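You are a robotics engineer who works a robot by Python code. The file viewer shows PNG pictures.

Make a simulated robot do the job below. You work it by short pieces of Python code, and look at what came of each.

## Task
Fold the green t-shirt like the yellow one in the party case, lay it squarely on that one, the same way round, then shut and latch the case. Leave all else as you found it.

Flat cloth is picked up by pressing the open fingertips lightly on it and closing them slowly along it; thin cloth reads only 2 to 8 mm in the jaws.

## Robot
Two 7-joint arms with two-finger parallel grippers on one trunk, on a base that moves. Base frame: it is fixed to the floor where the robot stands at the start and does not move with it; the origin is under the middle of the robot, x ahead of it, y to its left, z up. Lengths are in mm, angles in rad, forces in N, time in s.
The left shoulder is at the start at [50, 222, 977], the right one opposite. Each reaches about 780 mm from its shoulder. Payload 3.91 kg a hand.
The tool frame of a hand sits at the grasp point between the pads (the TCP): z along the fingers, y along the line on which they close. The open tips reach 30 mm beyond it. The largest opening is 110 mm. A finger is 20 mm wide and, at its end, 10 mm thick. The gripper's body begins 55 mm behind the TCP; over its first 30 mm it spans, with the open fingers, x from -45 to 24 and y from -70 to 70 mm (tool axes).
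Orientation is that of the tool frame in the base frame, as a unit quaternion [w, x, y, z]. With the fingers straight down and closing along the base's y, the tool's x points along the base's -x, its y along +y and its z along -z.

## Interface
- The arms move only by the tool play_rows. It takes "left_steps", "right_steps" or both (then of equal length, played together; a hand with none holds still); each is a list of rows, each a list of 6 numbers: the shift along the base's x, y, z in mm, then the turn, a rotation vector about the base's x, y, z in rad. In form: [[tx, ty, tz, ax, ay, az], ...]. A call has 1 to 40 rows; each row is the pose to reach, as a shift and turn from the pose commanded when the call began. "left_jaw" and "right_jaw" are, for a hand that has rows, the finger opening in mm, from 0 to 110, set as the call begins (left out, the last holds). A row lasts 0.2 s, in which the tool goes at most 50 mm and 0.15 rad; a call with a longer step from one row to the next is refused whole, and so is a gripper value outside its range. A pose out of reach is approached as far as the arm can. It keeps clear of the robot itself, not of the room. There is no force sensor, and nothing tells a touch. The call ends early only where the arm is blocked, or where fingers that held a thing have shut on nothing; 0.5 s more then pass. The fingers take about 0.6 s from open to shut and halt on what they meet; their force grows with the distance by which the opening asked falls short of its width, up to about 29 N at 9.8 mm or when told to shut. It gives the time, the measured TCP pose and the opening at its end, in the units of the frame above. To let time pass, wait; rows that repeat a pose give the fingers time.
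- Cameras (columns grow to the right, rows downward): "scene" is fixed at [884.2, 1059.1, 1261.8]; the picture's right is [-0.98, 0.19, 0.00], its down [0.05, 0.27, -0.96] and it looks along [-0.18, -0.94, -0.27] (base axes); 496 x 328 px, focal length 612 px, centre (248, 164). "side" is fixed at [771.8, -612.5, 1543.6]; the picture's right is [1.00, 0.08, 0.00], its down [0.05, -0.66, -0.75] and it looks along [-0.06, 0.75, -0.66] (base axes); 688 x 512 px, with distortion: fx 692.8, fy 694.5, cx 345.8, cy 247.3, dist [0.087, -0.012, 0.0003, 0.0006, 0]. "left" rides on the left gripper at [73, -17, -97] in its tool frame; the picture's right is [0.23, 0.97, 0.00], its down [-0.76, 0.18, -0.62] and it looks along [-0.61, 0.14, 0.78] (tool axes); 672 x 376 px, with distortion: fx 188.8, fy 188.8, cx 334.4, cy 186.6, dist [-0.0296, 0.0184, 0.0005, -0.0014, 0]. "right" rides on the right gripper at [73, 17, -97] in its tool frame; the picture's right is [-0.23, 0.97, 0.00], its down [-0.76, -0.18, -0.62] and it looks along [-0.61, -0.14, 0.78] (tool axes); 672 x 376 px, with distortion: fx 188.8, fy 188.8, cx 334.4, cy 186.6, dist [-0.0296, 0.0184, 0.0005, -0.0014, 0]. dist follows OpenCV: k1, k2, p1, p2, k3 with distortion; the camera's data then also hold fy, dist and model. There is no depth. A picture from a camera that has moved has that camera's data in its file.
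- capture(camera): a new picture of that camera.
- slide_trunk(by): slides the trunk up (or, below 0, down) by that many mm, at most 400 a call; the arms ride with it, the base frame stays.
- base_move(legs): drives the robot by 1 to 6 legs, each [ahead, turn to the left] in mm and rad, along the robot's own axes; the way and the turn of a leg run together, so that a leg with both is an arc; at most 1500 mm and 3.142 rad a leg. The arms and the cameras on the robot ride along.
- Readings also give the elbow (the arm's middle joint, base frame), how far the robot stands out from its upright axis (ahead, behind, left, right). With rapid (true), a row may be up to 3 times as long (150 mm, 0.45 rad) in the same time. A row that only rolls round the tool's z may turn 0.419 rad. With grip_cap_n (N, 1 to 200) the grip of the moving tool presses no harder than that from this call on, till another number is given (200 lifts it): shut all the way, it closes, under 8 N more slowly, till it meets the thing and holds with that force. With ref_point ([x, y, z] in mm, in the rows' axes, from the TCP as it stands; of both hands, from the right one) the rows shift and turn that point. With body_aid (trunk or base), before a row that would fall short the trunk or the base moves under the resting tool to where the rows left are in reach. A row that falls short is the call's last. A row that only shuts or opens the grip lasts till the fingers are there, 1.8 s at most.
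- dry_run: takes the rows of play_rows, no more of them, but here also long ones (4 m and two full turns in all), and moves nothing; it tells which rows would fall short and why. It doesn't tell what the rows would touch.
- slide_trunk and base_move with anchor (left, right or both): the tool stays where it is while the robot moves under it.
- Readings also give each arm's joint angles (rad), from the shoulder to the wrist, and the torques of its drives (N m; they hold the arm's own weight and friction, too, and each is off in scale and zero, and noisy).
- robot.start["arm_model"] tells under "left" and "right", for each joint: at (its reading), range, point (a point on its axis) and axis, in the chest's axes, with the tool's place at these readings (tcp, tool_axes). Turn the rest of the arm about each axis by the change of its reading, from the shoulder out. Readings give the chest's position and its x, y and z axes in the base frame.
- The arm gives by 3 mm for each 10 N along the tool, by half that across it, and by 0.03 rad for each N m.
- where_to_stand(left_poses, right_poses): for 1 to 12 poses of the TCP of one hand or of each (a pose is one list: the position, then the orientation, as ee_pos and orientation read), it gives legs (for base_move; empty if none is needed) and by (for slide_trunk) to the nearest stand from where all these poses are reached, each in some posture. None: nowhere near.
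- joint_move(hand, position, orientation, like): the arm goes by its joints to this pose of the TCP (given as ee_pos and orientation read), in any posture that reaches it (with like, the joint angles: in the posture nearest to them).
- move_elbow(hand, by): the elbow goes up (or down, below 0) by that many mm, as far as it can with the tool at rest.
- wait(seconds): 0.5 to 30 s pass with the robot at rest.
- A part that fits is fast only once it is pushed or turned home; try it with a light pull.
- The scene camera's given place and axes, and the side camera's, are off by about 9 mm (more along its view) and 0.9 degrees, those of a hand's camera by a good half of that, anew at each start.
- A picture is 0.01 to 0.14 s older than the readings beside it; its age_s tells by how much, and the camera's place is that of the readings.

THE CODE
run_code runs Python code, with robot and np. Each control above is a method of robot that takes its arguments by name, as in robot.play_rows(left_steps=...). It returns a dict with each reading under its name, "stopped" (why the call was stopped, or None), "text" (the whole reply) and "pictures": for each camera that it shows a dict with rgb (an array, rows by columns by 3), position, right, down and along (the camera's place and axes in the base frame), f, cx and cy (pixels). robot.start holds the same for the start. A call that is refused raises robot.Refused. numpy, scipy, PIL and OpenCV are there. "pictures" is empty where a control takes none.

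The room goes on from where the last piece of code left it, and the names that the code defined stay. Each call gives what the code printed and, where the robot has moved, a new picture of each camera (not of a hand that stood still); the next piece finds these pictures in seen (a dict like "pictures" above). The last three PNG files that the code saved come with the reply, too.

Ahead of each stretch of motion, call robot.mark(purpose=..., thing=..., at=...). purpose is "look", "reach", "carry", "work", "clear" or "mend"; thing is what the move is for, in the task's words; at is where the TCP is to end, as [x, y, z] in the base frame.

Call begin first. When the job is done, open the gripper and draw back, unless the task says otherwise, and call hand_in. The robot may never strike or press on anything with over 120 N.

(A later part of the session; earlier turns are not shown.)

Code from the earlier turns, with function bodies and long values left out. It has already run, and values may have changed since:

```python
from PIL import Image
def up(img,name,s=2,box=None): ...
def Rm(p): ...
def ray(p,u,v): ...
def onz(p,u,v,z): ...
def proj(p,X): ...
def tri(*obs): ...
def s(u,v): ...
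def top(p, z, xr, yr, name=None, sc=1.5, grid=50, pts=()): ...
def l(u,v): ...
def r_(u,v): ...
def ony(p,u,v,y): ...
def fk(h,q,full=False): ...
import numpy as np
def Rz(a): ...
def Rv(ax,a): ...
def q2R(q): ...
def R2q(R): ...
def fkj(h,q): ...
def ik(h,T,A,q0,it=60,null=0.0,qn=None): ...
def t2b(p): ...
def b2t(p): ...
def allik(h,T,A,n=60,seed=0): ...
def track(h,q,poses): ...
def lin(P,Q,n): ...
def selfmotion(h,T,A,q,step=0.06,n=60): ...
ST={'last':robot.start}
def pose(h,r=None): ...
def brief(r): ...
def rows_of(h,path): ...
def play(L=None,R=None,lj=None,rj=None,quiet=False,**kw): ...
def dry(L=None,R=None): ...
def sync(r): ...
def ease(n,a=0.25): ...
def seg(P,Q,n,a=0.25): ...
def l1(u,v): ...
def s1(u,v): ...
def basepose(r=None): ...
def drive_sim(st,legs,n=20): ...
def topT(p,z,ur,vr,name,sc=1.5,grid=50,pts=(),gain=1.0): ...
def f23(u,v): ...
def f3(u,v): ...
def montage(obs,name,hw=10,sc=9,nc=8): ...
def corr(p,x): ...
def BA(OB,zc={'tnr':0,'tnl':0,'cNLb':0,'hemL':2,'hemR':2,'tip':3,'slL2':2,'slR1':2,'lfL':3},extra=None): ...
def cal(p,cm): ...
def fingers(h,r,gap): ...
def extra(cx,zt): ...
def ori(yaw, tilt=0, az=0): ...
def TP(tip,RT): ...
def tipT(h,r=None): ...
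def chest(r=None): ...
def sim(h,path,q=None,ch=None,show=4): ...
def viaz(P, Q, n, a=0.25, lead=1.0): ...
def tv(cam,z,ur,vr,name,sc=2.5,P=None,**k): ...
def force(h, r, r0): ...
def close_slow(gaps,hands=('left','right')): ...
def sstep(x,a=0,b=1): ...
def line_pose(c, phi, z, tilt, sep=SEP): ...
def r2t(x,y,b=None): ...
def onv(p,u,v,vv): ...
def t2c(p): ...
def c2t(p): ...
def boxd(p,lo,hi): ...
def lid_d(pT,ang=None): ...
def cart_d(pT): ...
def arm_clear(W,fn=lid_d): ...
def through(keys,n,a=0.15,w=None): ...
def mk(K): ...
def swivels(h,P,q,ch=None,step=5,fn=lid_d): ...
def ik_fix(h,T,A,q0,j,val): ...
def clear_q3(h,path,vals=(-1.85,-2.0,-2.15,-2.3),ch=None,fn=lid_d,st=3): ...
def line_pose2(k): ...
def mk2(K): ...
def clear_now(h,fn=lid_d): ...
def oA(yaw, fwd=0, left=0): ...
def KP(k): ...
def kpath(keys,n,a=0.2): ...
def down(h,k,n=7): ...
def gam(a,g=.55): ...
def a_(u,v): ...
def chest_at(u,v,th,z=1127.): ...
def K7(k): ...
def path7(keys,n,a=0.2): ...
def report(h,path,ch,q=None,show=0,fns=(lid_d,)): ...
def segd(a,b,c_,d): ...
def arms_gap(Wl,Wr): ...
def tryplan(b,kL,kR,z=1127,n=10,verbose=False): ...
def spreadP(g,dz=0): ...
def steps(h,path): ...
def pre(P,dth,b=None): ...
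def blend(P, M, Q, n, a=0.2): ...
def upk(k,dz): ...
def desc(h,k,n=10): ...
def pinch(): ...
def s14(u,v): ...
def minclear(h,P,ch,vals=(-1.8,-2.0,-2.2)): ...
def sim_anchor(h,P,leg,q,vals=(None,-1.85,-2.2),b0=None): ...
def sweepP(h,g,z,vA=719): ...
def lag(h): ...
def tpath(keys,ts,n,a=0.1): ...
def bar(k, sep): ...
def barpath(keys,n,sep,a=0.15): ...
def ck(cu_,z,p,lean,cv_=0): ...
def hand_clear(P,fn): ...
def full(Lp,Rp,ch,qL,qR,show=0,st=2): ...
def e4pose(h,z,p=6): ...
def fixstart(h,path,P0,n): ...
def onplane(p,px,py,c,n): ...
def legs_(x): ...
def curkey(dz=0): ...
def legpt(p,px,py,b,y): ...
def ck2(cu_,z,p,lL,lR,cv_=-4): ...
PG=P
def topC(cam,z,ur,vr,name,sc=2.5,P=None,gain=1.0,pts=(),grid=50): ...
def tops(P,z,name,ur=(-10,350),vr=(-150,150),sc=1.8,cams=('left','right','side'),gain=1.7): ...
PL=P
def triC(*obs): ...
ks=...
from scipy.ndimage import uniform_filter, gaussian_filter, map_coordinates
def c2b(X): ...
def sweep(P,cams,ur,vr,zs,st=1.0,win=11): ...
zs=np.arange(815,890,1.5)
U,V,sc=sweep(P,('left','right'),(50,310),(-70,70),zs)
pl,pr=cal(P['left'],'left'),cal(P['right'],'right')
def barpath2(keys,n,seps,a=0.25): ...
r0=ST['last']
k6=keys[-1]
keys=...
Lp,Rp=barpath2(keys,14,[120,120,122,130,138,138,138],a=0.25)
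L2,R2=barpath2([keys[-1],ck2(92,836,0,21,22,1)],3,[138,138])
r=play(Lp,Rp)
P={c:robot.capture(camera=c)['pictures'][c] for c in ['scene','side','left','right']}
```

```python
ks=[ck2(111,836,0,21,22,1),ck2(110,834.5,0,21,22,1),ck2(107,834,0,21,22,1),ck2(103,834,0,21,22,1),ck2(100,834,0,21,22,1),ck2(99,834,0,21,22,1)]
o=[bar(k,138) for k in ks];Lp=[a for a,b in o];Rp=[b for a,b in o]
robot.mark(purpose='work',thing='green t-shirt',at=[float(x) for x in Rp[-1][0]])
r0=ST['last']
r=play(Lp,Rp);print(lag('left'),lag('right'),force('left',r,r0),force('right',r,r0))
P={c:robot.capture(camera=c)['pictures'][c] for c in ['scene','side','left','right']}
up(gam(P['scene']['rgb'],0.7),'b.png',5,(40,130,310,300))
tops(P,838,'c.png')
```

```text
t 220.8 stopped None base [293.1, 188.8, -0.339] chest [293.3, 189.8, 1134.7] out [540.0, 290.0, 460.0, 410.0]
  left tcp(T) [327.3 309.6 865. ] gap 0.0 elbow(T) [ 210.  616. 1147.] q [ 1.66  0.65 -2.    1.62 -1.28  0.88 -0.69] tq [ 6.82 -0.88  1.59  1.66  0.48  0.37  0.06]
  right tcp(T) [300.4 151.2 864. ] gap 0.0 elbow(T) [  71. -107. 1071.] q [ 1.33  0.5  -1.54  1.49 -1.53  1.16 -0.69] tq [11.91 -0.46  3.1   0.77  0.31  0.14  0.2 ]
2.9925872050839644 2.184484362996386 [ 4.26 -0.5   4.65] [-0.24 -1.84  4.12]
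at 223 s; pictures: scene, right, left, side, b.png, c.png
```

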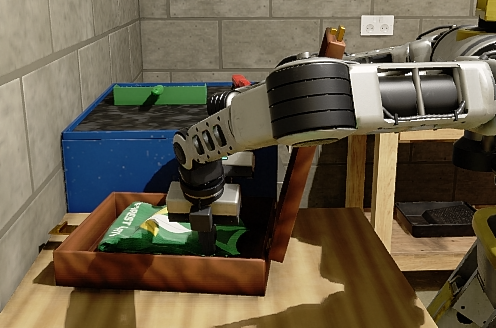

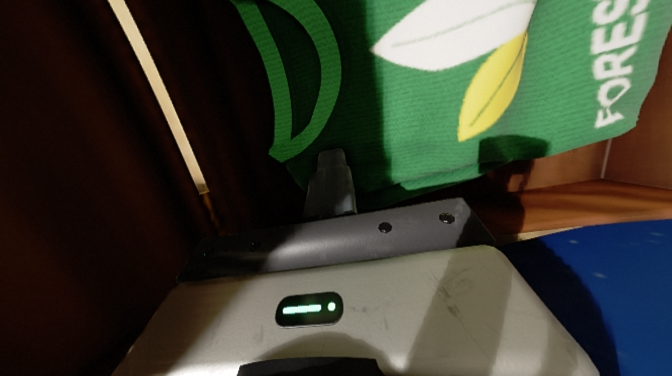

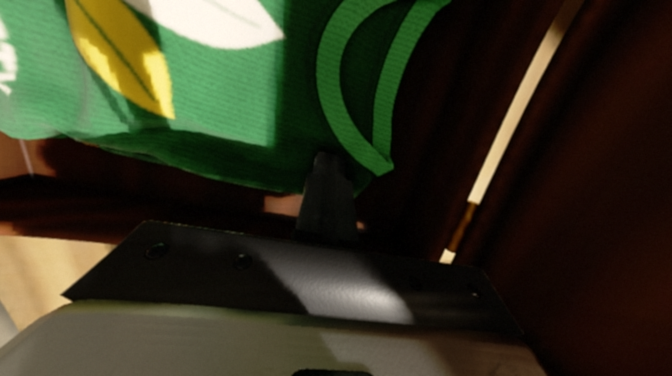

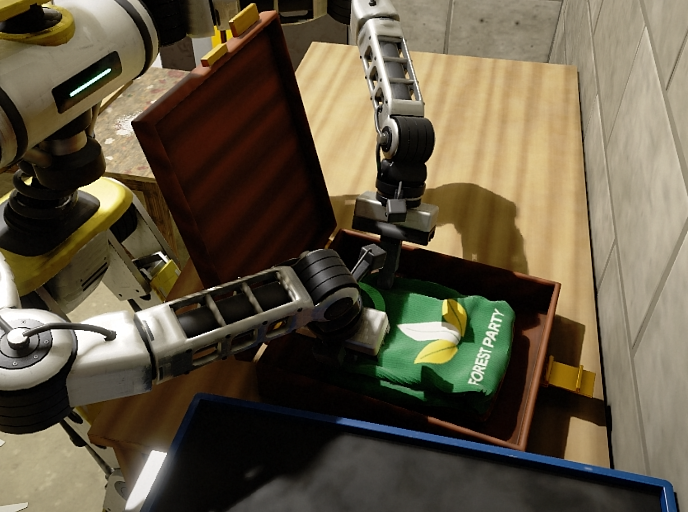

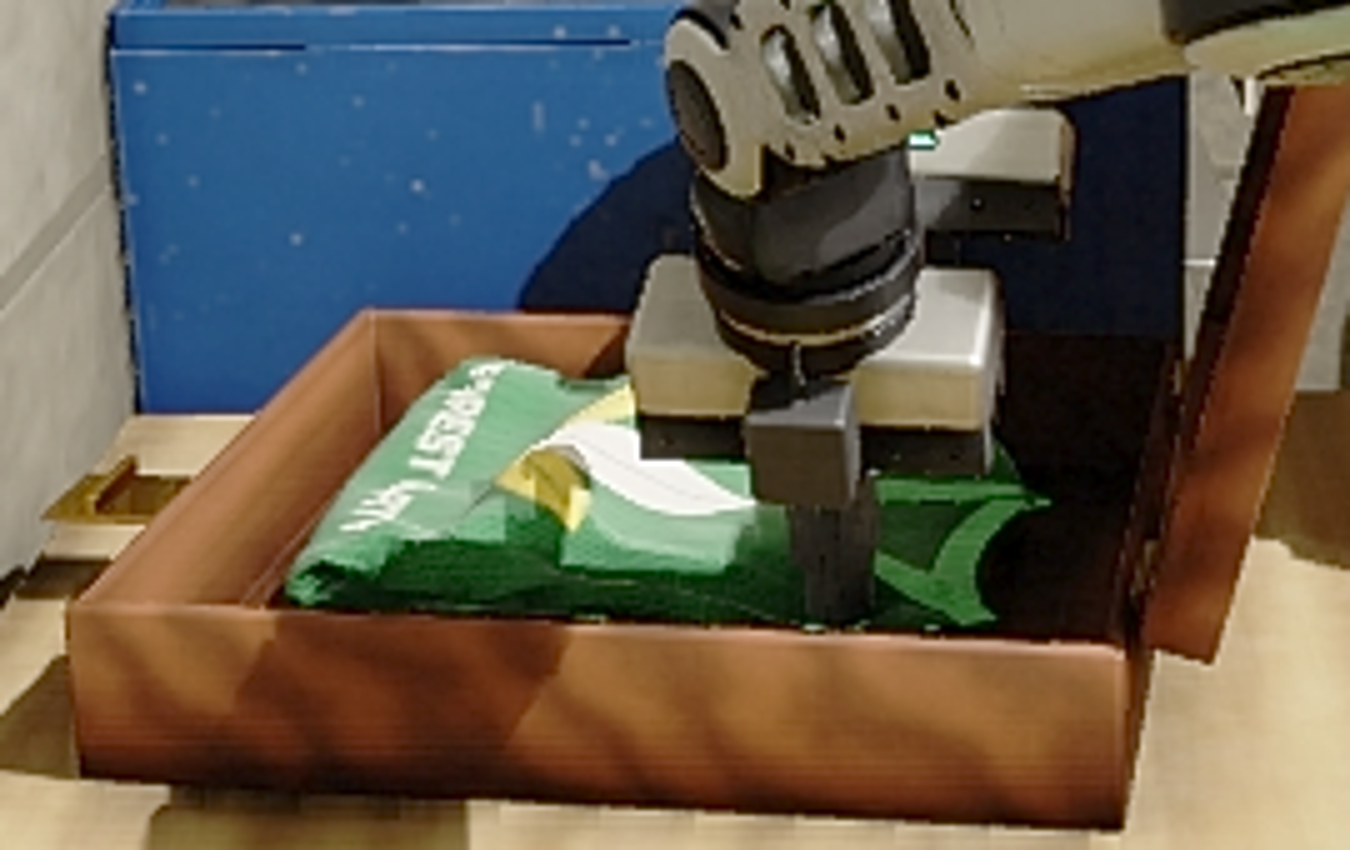

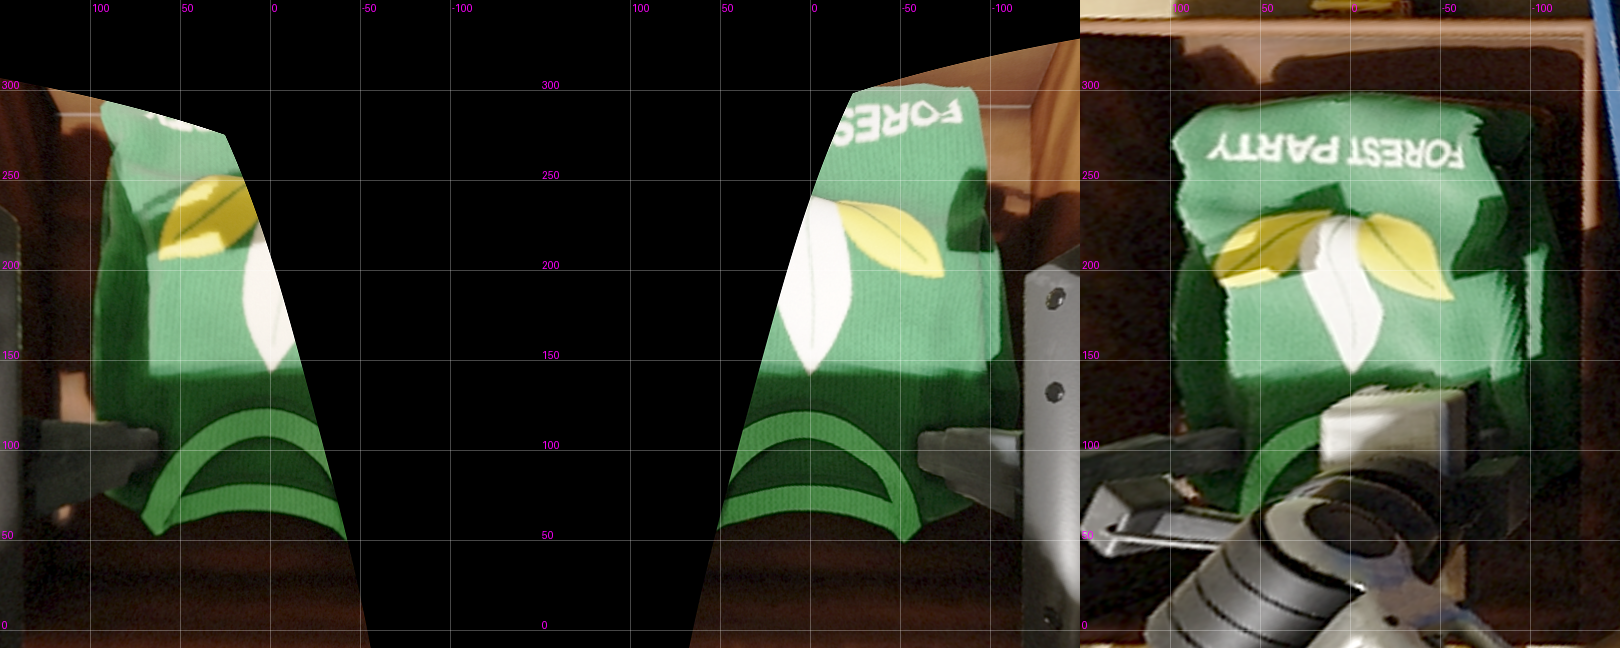

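```python
keys=[ks[-1],ck2(100,860,0,21,22,1),ck2(120,905,2,21,22,1),ck2(160,945,5,21,22,1)]
Lp,Rp=barpath2(keys,7,[138,138,138,138],a=0.35)
print(steps('left',Lp),steps('right',Rp))
robot.mark(purpose='clear',thing='green t-shirt',at=[float(x) for x in Rp[-1][0]])
r=play(Lp,Rp);k7=keys[-1]
P={c:robot.capture(camera=c)['pictures'][c] for c in ['scene','side','left','right']};PS=P
up(gam(P['scene']['rgb'],0.7),'b.png',5,(40,130,310,300))
tops(P,842,'c.png')
up(gam(P['side']['rgb'],0.7),'a.png',5,(300,240,610,450))
```

```text
(np.float64(28.2), np.float64(0.025)) (np.float64(28.2), np.float64(0.025))
t 225.7 stopped None base [293.0, 188.7, -0.339] chest [293.7, 189.7, 1134.7] out [600.0, 290.0, 450.0, 390.0]
  left tcp(T) [383.  301.  972.5] gap 0.0 elbow(T) [ 210.  603. 1189.] q [ 1.81  0.6  -1.89  1.45 -1.15  1.09 -0.81] tq [10.75 -0.76  4.94 -1.    0.14 -0.29  0.03]
  right tcp(T) [356.9 142.1 972.9] gap 0.0 elbow(T) [  94.  -87. 1122.] q [ 1.52  0.41 -1.44  1.3  -1.45  1.33 -0.78] tq [15.96  0.18  5.5   0.06  0.07 -0.48  0.13]
at 226 s; pictures: scene, right, left, side, b.png, c.png, a.png
```

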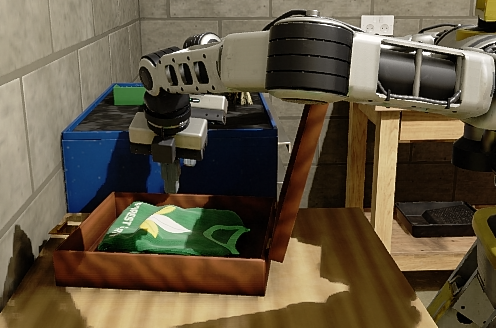

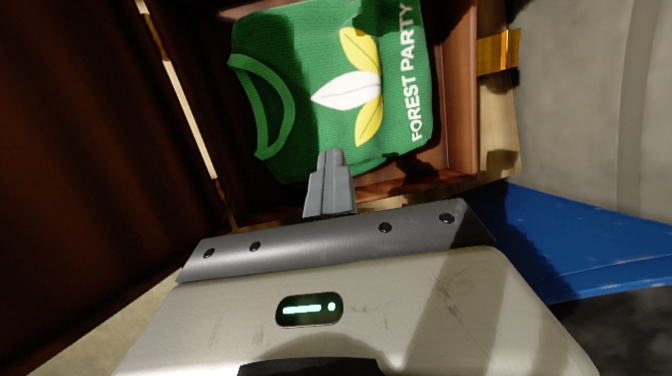

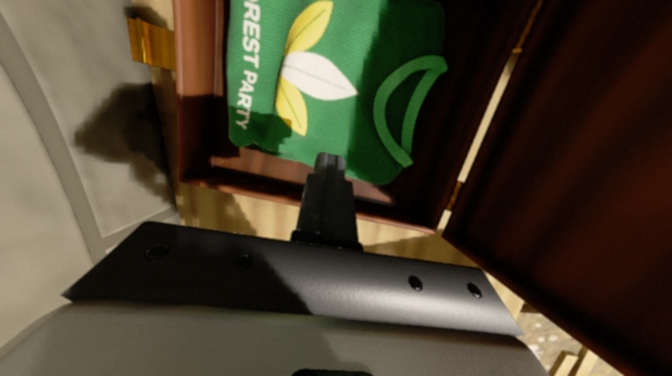

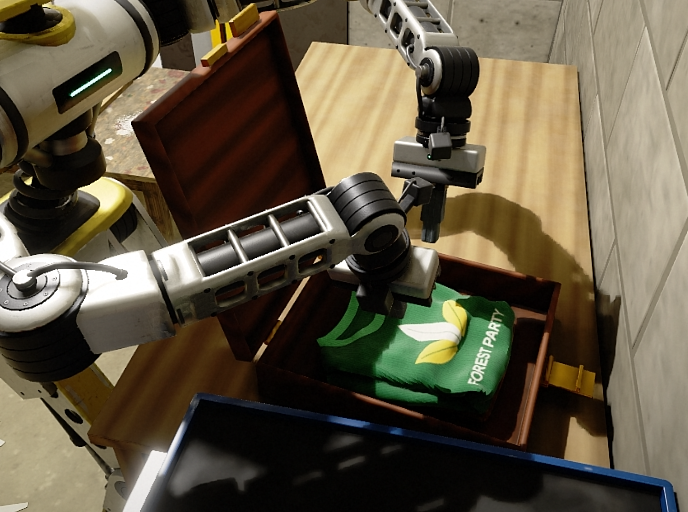

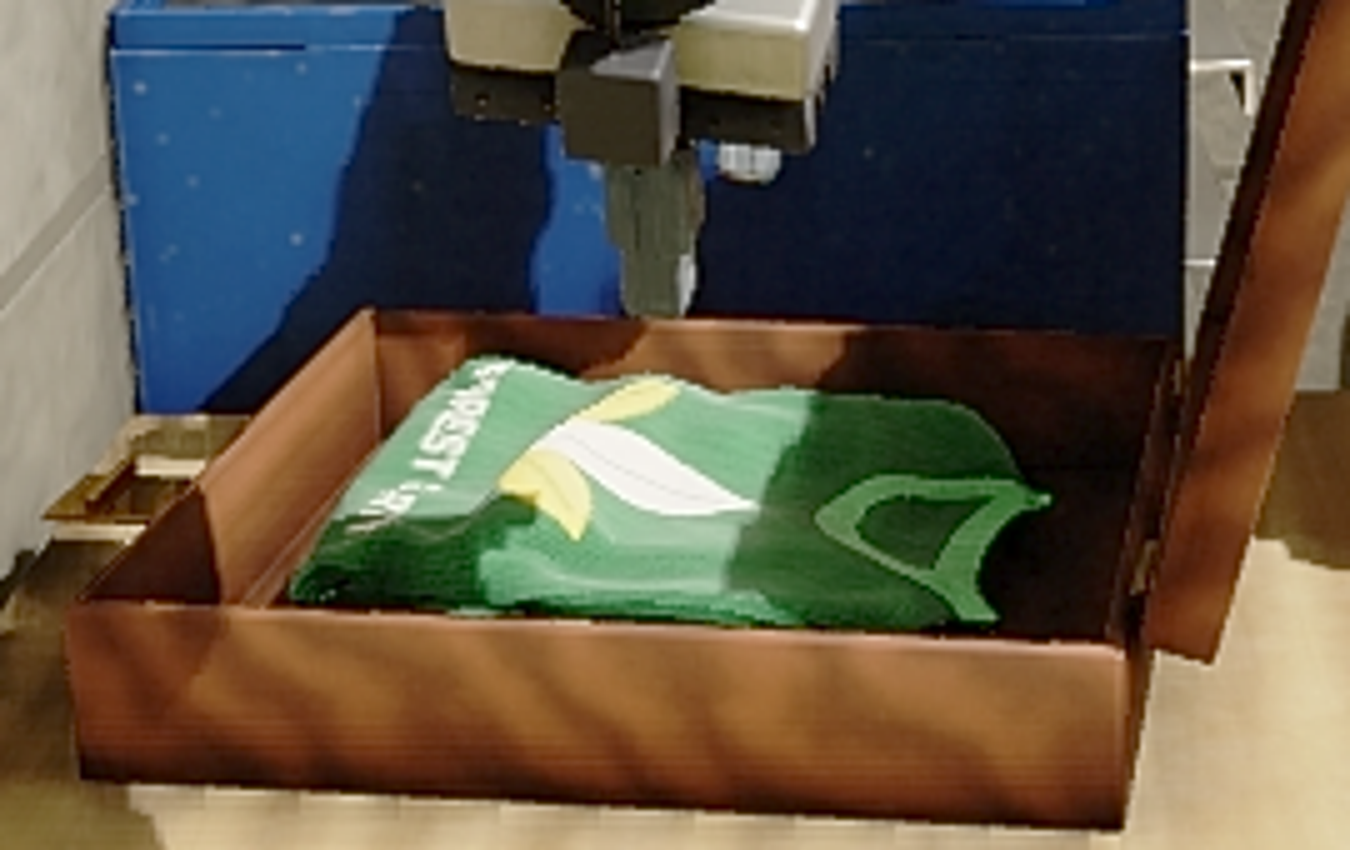

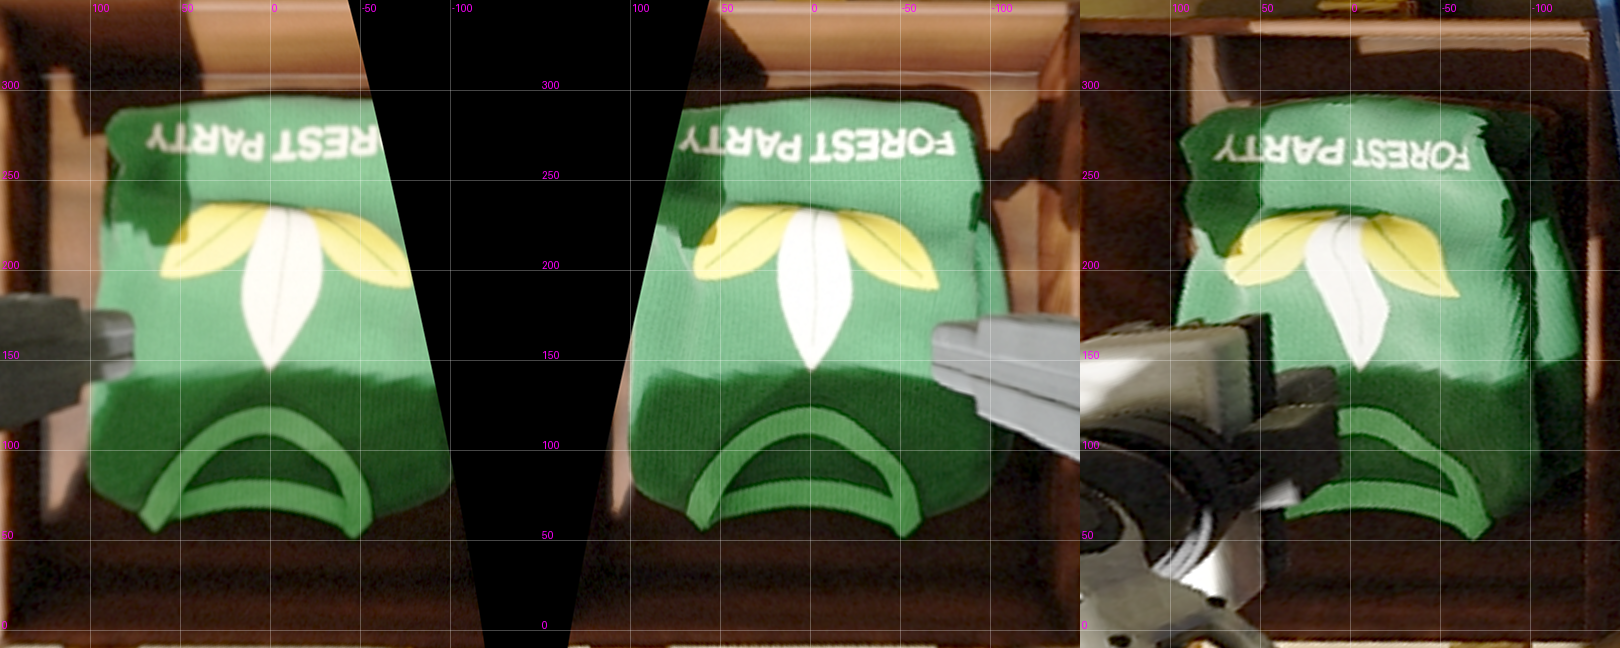

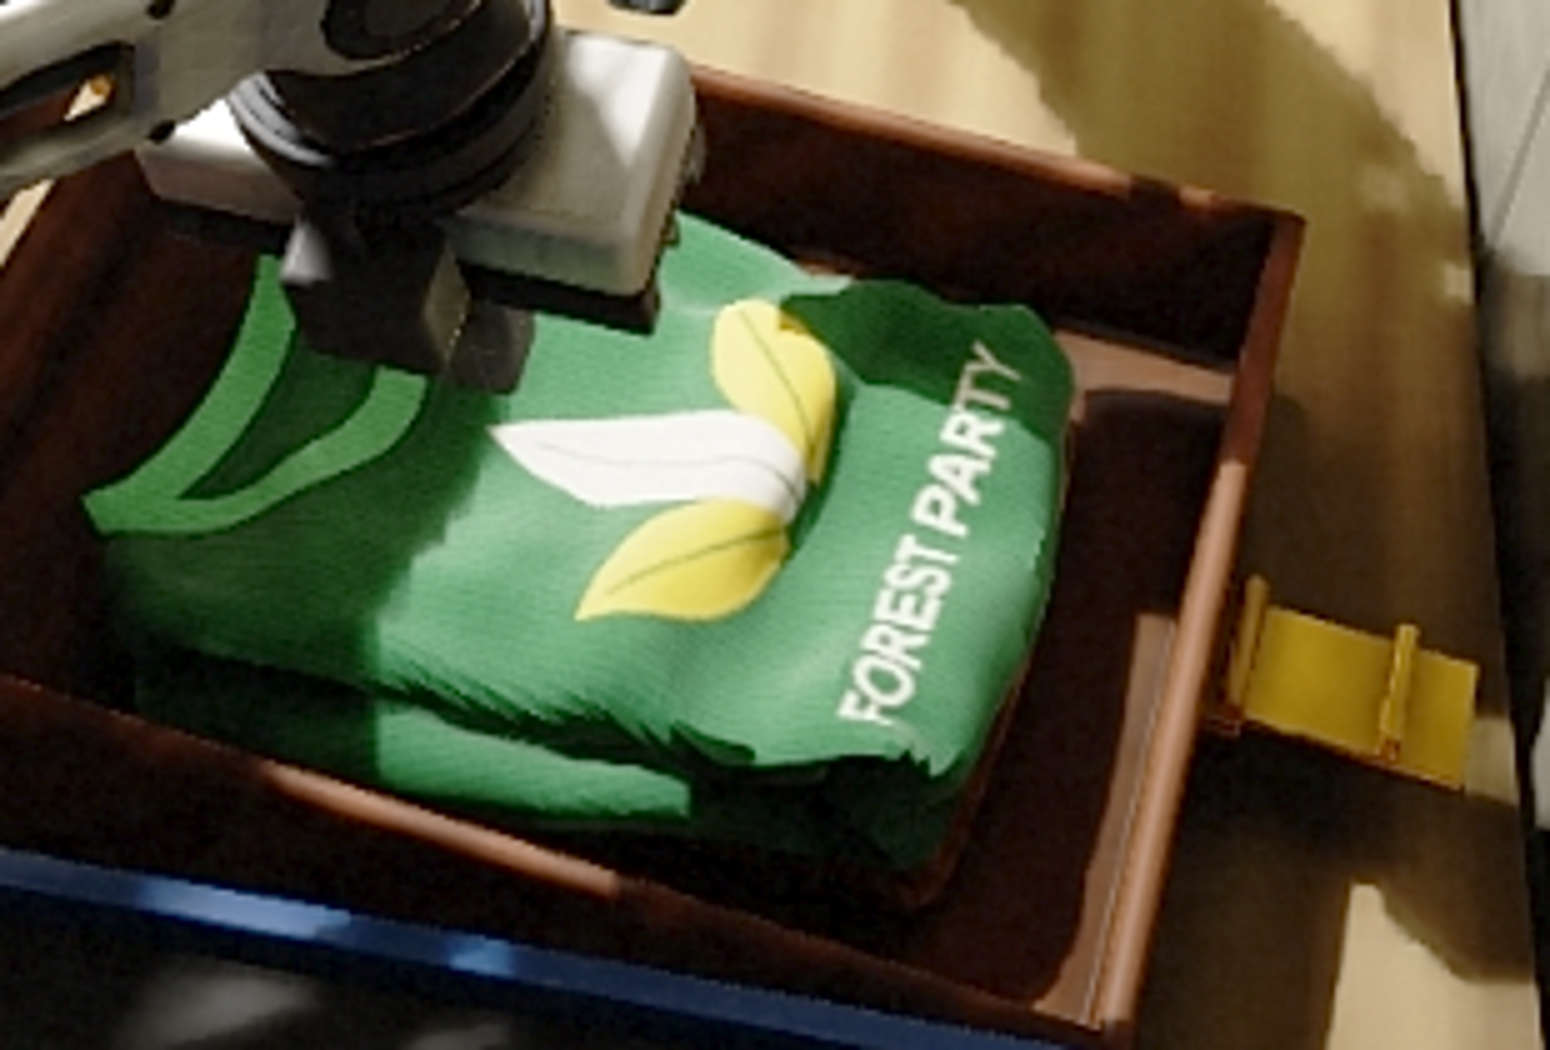

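```python
zs=np.arange(815,880,1.5)
U,V,sc=sweep(P,('left','right'),(45,310),(-90,90),zs,win=15)
U2,V2,sc2=sweep(P,('right','side'),(45,310),(-90,90),zs,win=15)
U3,V3,sc3=sweep(P,('left','side'),(45,310),(-90,90),zs,win=15)
S=np.nan_to_num(sc)+0.5*np.nan_to_num(sc2)+0.5*np.nan_to_num(sc3)
for v0 in (60,30,0,-30,-60):
    j=np.argmin(abs(V[0]-v0));s_=S[:,:,max(j-7,0):j+8].mean(-1)
    print(v0,[(int(U[i,0]),int(zs[s_[:,i].argmax()])) for i in range(0,len(U),10) if s_[:,i].max()>1.0][::-1])
U,V,scy=sweep(PG,('left','side'),(140,300),(-80,80),np.arange(805,835,1.),win=21)
for v0 in (40,0,-40):
    j=np.argmin(abs(V[0]-v0));s_=scy[:,:,max(j-7,0):j+8].mean(-1)
    print('yellow',v0,[(int(U[i,0]),int(805+s_[:,i].argmax())) for i in range(0,len(U),15) if s_[:,i].max()>0.7][::-1])
up(np.vstack([gam(P['left']['rgb'],0.7)[:200,110:470],gam(P['right']['rgb'],0.7)[:200,200:560]]),'a.png',3.6)
tops(P,828,'c.png',cams=('right','side'),sc=2.6,gain=2.0)
```

```text
60 [(50, 830), (100, 843), (130, 827), (140, 815), (150, 815), (190, 848), (200, 851), (210, 854), (220, 854), (230, 851), (250, 845), (260, 851)]
30 [(50, 824), (60, 827), (70, 819), (80, 822), (90, 842), (130, 815), (140, 815), (150, 825), (160, 839), (170, 837), (180, 840), (190, 846), (200, 851), (210, 854), (220, 857), (230, 855), (240, 854), (250, 848), (260, 848), (270, 848), (280, 848), (290, 843), (300, 839)]
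0 [(50, 816), (60, 816), (70, 825), (80, 831), (90, 836), (100, 834), (110, 834), (120, 836), (130, 834), (140, 836), (150, 837), (160, 837), (170, 837), (180, 840), (190, 846), (200, 851), (210, 857), (220, 857), (230, 849), (240, 849), (250, 846), (260, 843), (270, 843), (280, 852), (290, 845), (300, 840), (310, 816)]
-30 [(50, 822), (60, 822), (70, 825), (80, 828), (90, 831), (100, 836), (110, 837), (120, 837), (130, 834), (140, 840), (150, 840), (160, 842), (170, 842), (180, 845), (190, 854), (200, 857), (210, 858), (220, 855), (230, 849), (240, 848), (250, 851), (260, 851), (270, 855), (280, 854), (290, 842), (300, 840), (310, 836)]
-60 [(50, 824), (60, 827), (70, 828), (80, 828), (90, 830), (130, 845), (140, 843), (150, 840), (180, 854), (190, 857), (200, 858)]
yellow 40 [(180, 813), (195, 814), (210, 814), (225, 814), (240, 815), (255, 816), (270, 818), (300, 818)]
yellow 0 [(150, 816), (165, 814), (180, 813), (195, 812), (210, 812), (225, 812), (240, 814), (255, 818), (270, 815), (285, 815), (300, 816)]
yellow -40 [(165, 817), (180, 817), (195, 816), (210, 816), (225, 816), (255, 819), (270, 819), (285, 817), (300, 817)]
at 226 s; pictures: a.png, c.png
```

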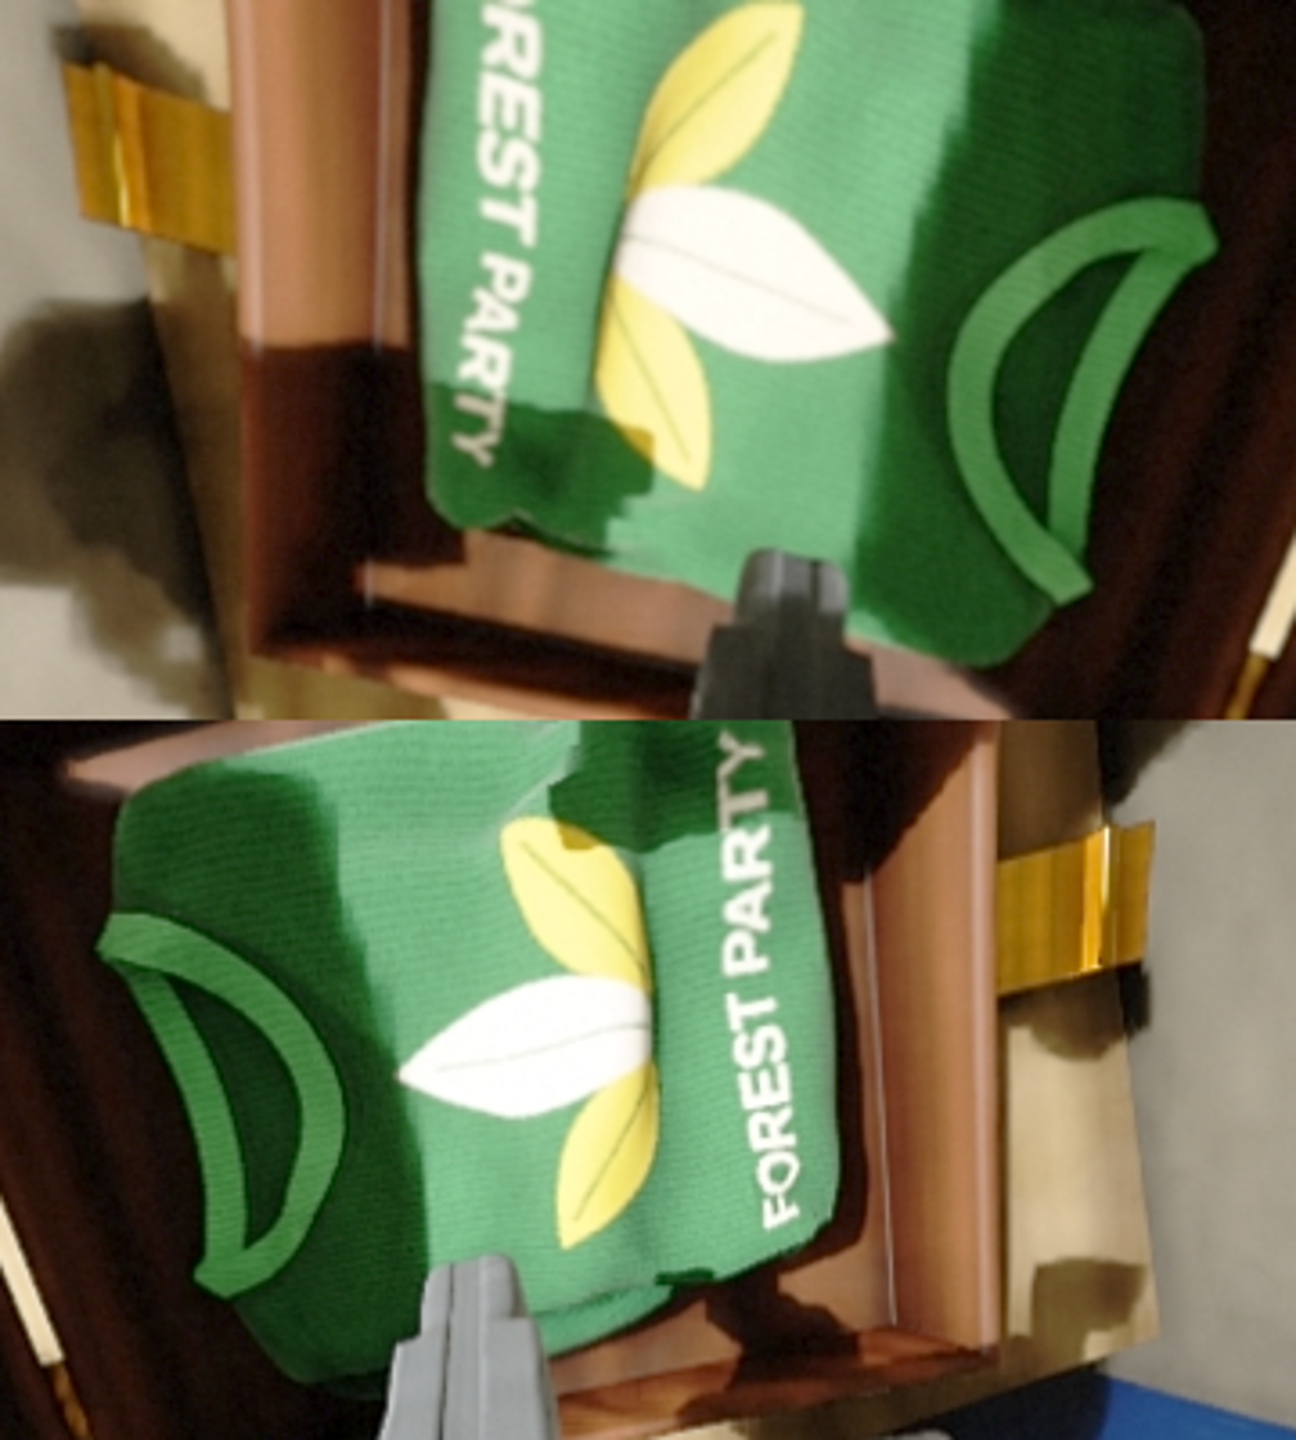

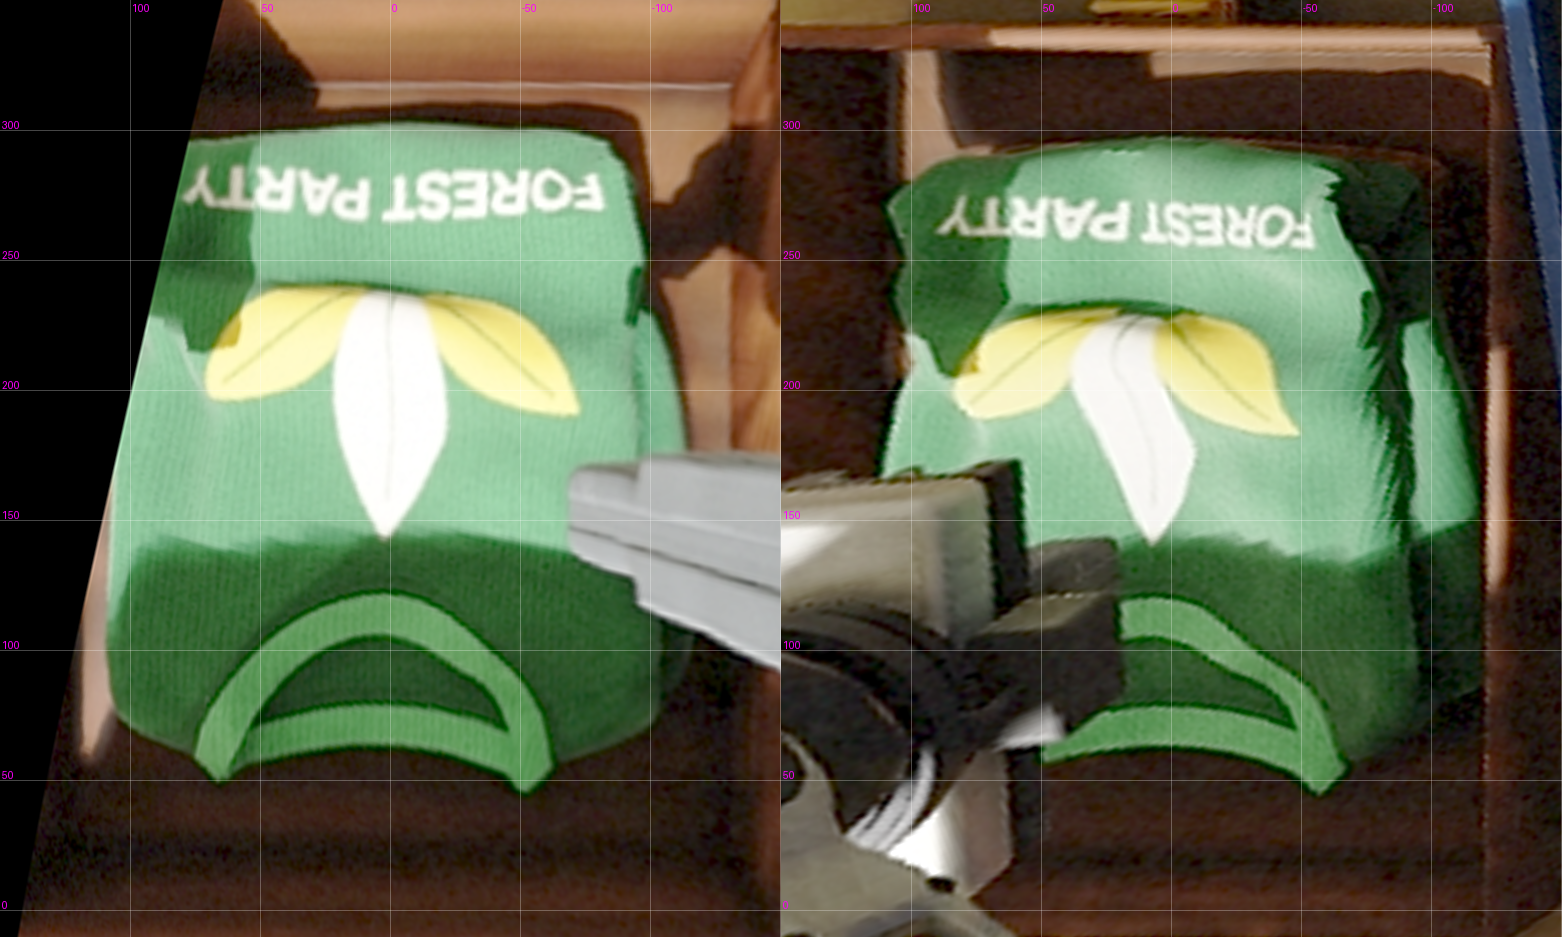

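```python
def bp(keys,seps,n,a=0.3): return barpath2(keys,n,seps,a)
kA=ck2(210,837,8,25,25,-3);kB=ck2(267,838,18,22,21,-4)
L1,R1=bp([k7,ck2(198,895,7,24,24,-2),ck2(209,860,8,25,25,-3),kA],[138,112,104,104],7)
L2,R2=bp([kA,ck2(214,862,9,25,25,-3),ck2(238,878,13,23,23,-4),ck2(262,864,17,22,21,-4),kB],[104,106,122,138,140],8)
L3,R3=bp([kB,ck2(262,872,16,22,21,-4),ck2(225,935,12,22,21,-2)],[140,140,140],5)
Lp=L1+L1[-1:]*2+L2+L2[-1:]*2+L3;Rp=R1+R1[-1:]*2+R2+R2[-1:]*2+R3
print(len(Lp),steps('left',Lp),steps('right',Rp));full(Lp,Rp,chest(),None,None)
print('cams',min(np.linalg.norm((a[0]+a[1]@[73,-17,-97])-(b[0]+b[1]@[73,17,-97])) for a,b in zip(Lp,Rp)))
dry(Lp,Rp);
```

```text
24 (np.float64(30.0), np.float64(0.053)) (np.float64(30.0), np.float64(0.056))
 L lid [102, 92, 84, 81, 81, 83, 79, 73, 70, 70, 73, 85]
 R lid [99, 94, 84, 78, 78, 83, 85, 76, 71, 71, 77, 94]
 R cart 42 hands lid 121 gap 147
  q [ 1.52  0.39 -1.89  0.98 -1.23  0.81 -1.11] [ 1.8   0.59 -1.87  1.43 -1.14  1.08 -0.81]
  q [ 1.33  0.18 -1.47  0.75 -1.57  1.01 -1.17] [ 1.51  0.41 -1.44  1.28 -1.45  1.32 -0.79]
cams 79.02410157478668
dry: every row is in reach
at 226 s; pictures: scene, side
```

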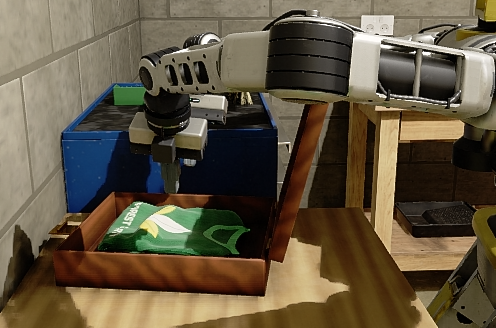

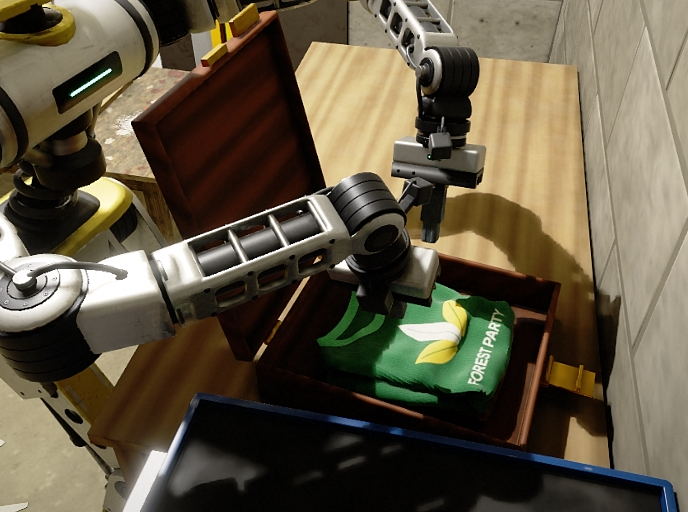

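```python
robot.mark(purpose='work',thing='green t-shirt',at=[float(x) for x in R2[-1][0]])
r=play(Lp,Rp);k8=ck2(225,935,12,22,21,-2)
P={c:robot.capture(camera=c)['pictures'][c] for c in ['scene','side','left','right']};PS2=P
up(gam(P['scene']['rgb'],0.7),'b.png',5,(40,130,310,300))
tops(P,842,'c.png')
def profile(P):
    zs=np.arange(815,880,1.5)
    U,V,sc=sweep(P,('left','right'),(45,310),(-90,90),zs,win=15)
    S=np.nan_to_num(sc)
    for v0 in (60,30,0,-30,-60):
        j=np.argmin(abs(V[0]-v0));s_=S[:,:,max(j-7,0):j+8].mean(-1)
        print(v0,[(int(U[i,0]),int(zs[s_[:,i].argmax()])) for i in range(0,len(U),10) if s_[:,i].max()>0.7][::-1])
profile(P)
```

```text
t 230.9 stopped None base [293.0, 188.7, -0.339] chest [293.7, 189.7, 1136.6] out [650.0, 290.0, 420.0, 360.0]
  left tcp(T) [443.  289.4 961.2] gap 0.0 elbow(T) [ 222.  574. 1172.] q [ 1.72  0.5  -1.85  1.21 -1.19  1.02 -0.95] tq [11.82 -0.14  4.88 -1.11  0.23 -0.24  0.01]
  right tcp(T) [416.4 128.6 962.2] gap 0.0 elbow(T) [ 110.  -57. 1120.] q [ 1.5   0.3  -1.44  1.03 -1.52  1.25 -0.96] tq [17.22 -0.54  5.36  0.03  0.26 -0.38  0.1 ]
60 [(50, 852), (60, 863), (70, 837), (80, 842), (90, 843), (100, 845), (130, 848), (140, 815), (150, 839), (160, 867), (190, 842), (200, 840), (210, 840), (220, 842), (260, 845), (270, 851), (280, 849), (290, 848), (300, 840), (310, 831)]
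30 [(50, 851), (60, 837), (70, 839), (80, 836), (90, 839), (100, 842), (110, 843), (120, 845), (130, 845), (140, 854), (150, 825), (160, 867), (180, 843), (190, 843), (200, 843), (210, 846), (220, 851), (230, 852), (240, 846), (250, 840), (260, 852), (270, 849), (280, 849), (290, 846), (300, 836), (310, 815)]
0 [(50, 852), (60, 831), (70, 849), (80, 833), (90, 825), (100, 845), (110, 837), (120, 836), (130, 840), (140, 851), (150, 842), (160, 842), (170, 842), (180, 843), (190, 845), (200, 845), (210, 846), (220, 854), (230, 852), (240, 849), (250, 849), (260, 848), (270, 846), (280, 846), (290, 846), (300, 846), (310, 839)]
-30 [(50, 815), (60, 815), (70, 821), (80, 825), (90, 830), (100, 833), (110, 839), (120, 840), (130, 840), (140, 815), (150, 824), (160, 849), (170, 849), (180, 851), (190, 849), (200, 849), (210, 849), (220, 852), (230, 852), (240, 851), (250, 849), (260, 851), (270, 854), (280, 854), (290, 855), (300, 848), (310, 837)]
-60 [(50, 864), (60, 828), (70, 830), (80, 830), (90, 831), (120, 815), (130, 839), (140, 837), (150, 842), (160, 866), (170, 854), (190, 849), (200, 849), (210, 849), (220, 848), (230, 848), (240, 846), (260, 843), (270, 815), (280, 816), (300, 837), (310, 834)]
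at 231 s; pictures: scene, right, left, side, b.png, c.png
```

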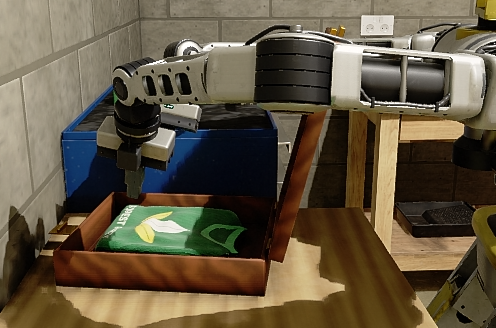

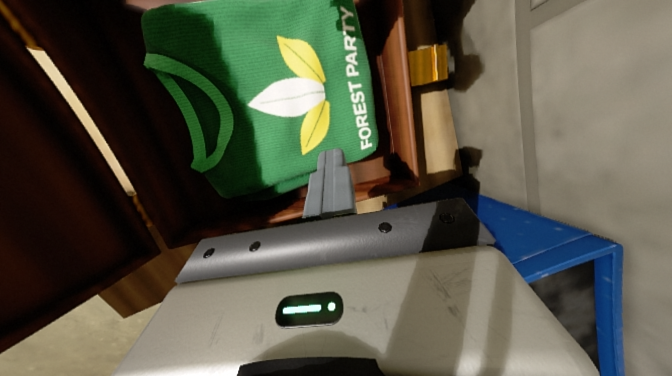

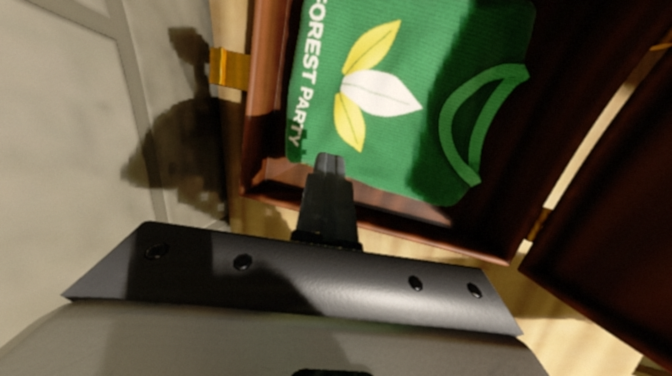

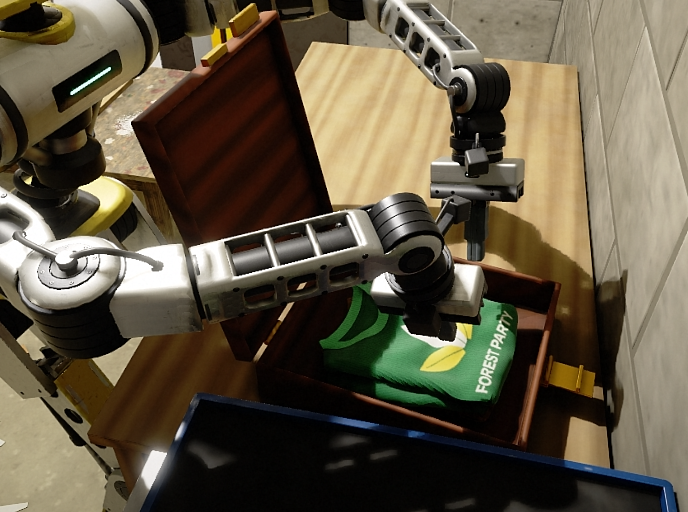

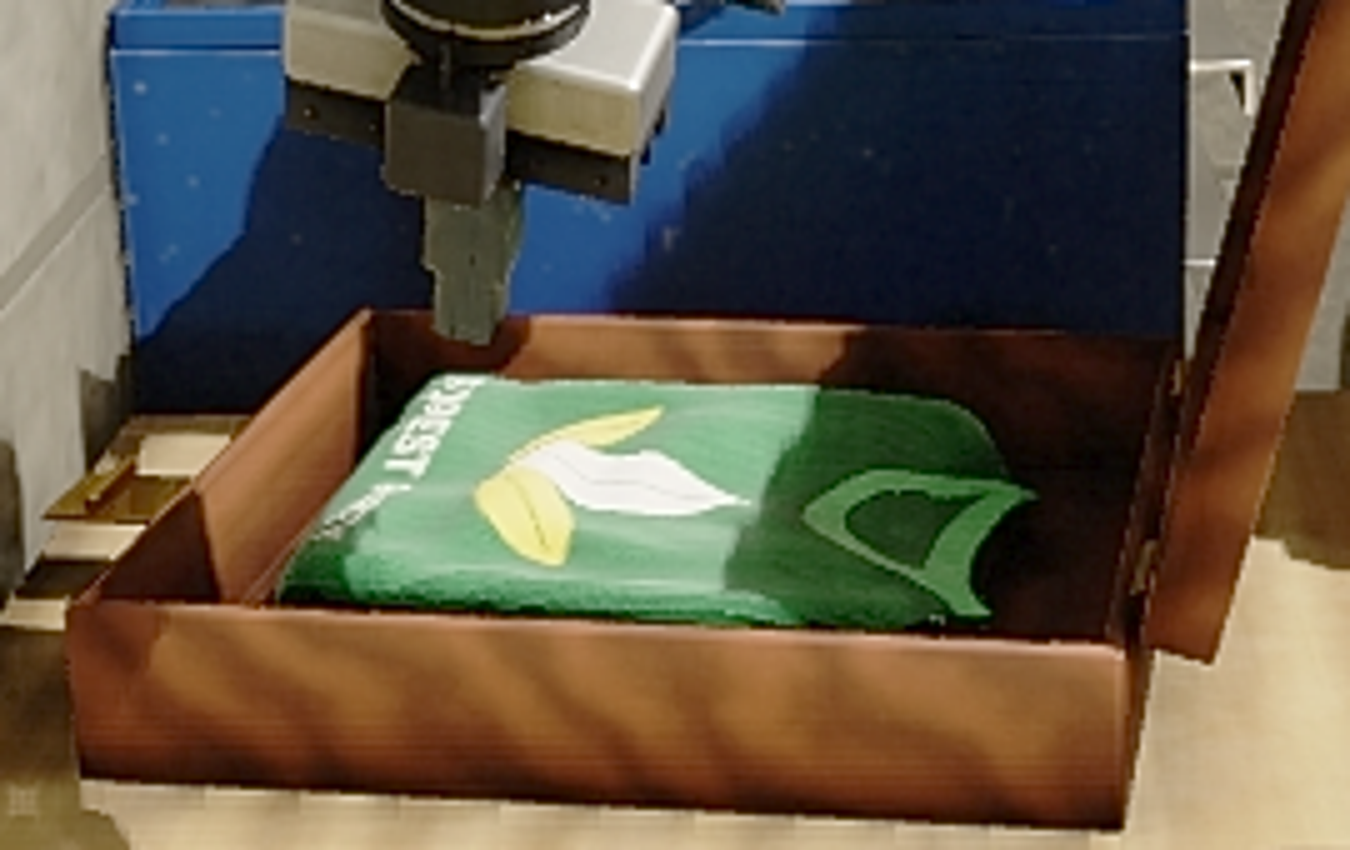

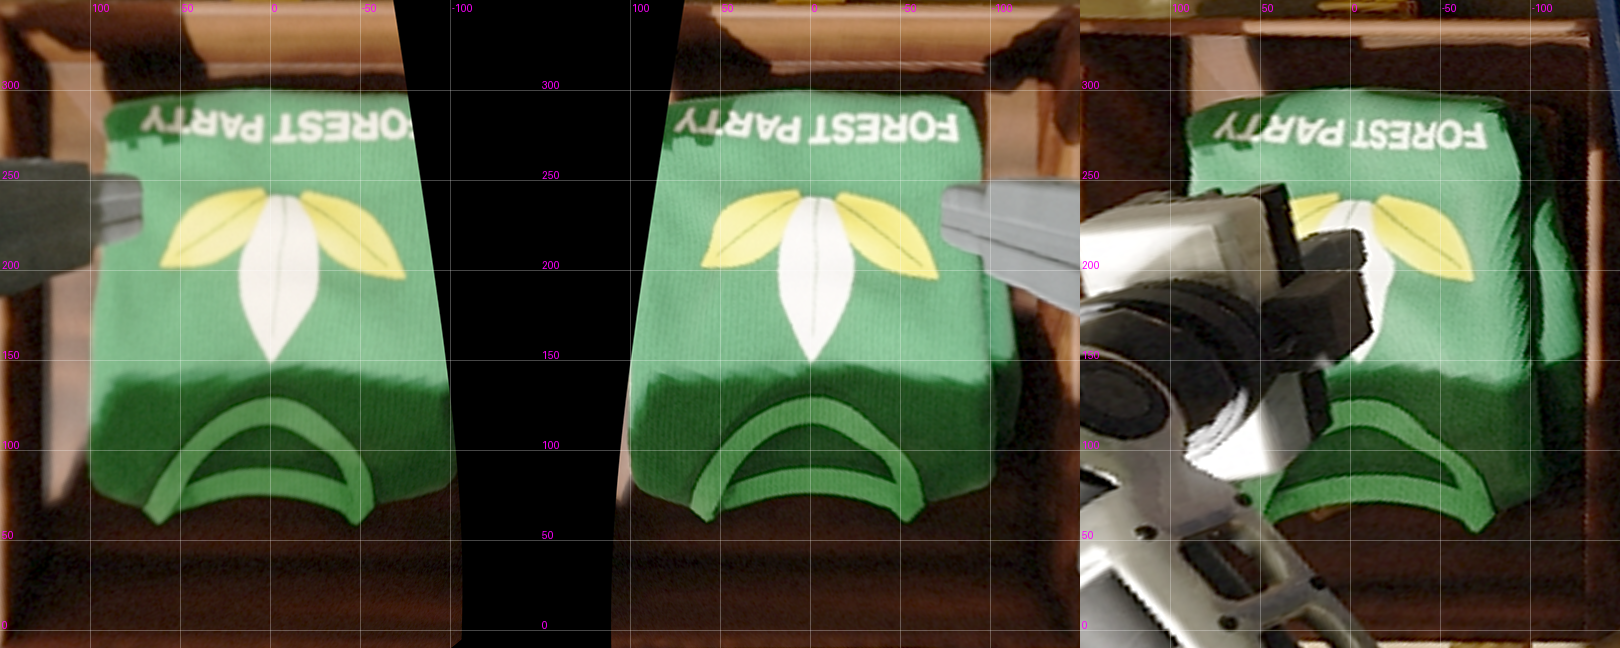

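```python
from PIL import ImageDraw
def crop(p,cam,Xc,half,s,g=0.7,pts=None):
    pp=cal(p,cam);uv=proj(pp,c2b(Xc))[0];x0,y0=int(round(uv[0]-half)),int(round(uv[1]-half))
    im=Image.fromarray(gam(p['rgb'],g).astype(np.uint8)).crop((x0,y0,x0+2*half,y0+2*half)).resize((int(2*half*s),int(2*half*s)),Image.BICUBIC)
    d=ImageDraw.Draw(im);d.text((3,3),f'{cam} x0={x0} y0={y0} s={s}',fill=(255,0,255))
    if pts is not None:
        for q in proj(pp,c2b(pts)):
            x,y=(q[0]+.5-x0)*s,(q[1]+.5-y0)*s;d.ellipse((x-2,y-2,x+2,y+2),fill=(0,255,255))
    return np.array(im)
X=[370,0,842]
top_=np.hstack([crop(PL['left'],'left',X,50,5),crop(PL['right'],'right',X,50,5),crop(PS2['side'],'side',X,36,500/72)])
bot_=np.hstack([crop(PS2['left'],'left',X,36,500/72),crop(PS2['right'],'right',X,36,500/72),crop(PS2['scene'],'scene',X,25,10)])
Image.fromarray(np.vstack([top_,bot_])).save('a.png')
```

```text
at 231 s; pictures: a.png
```

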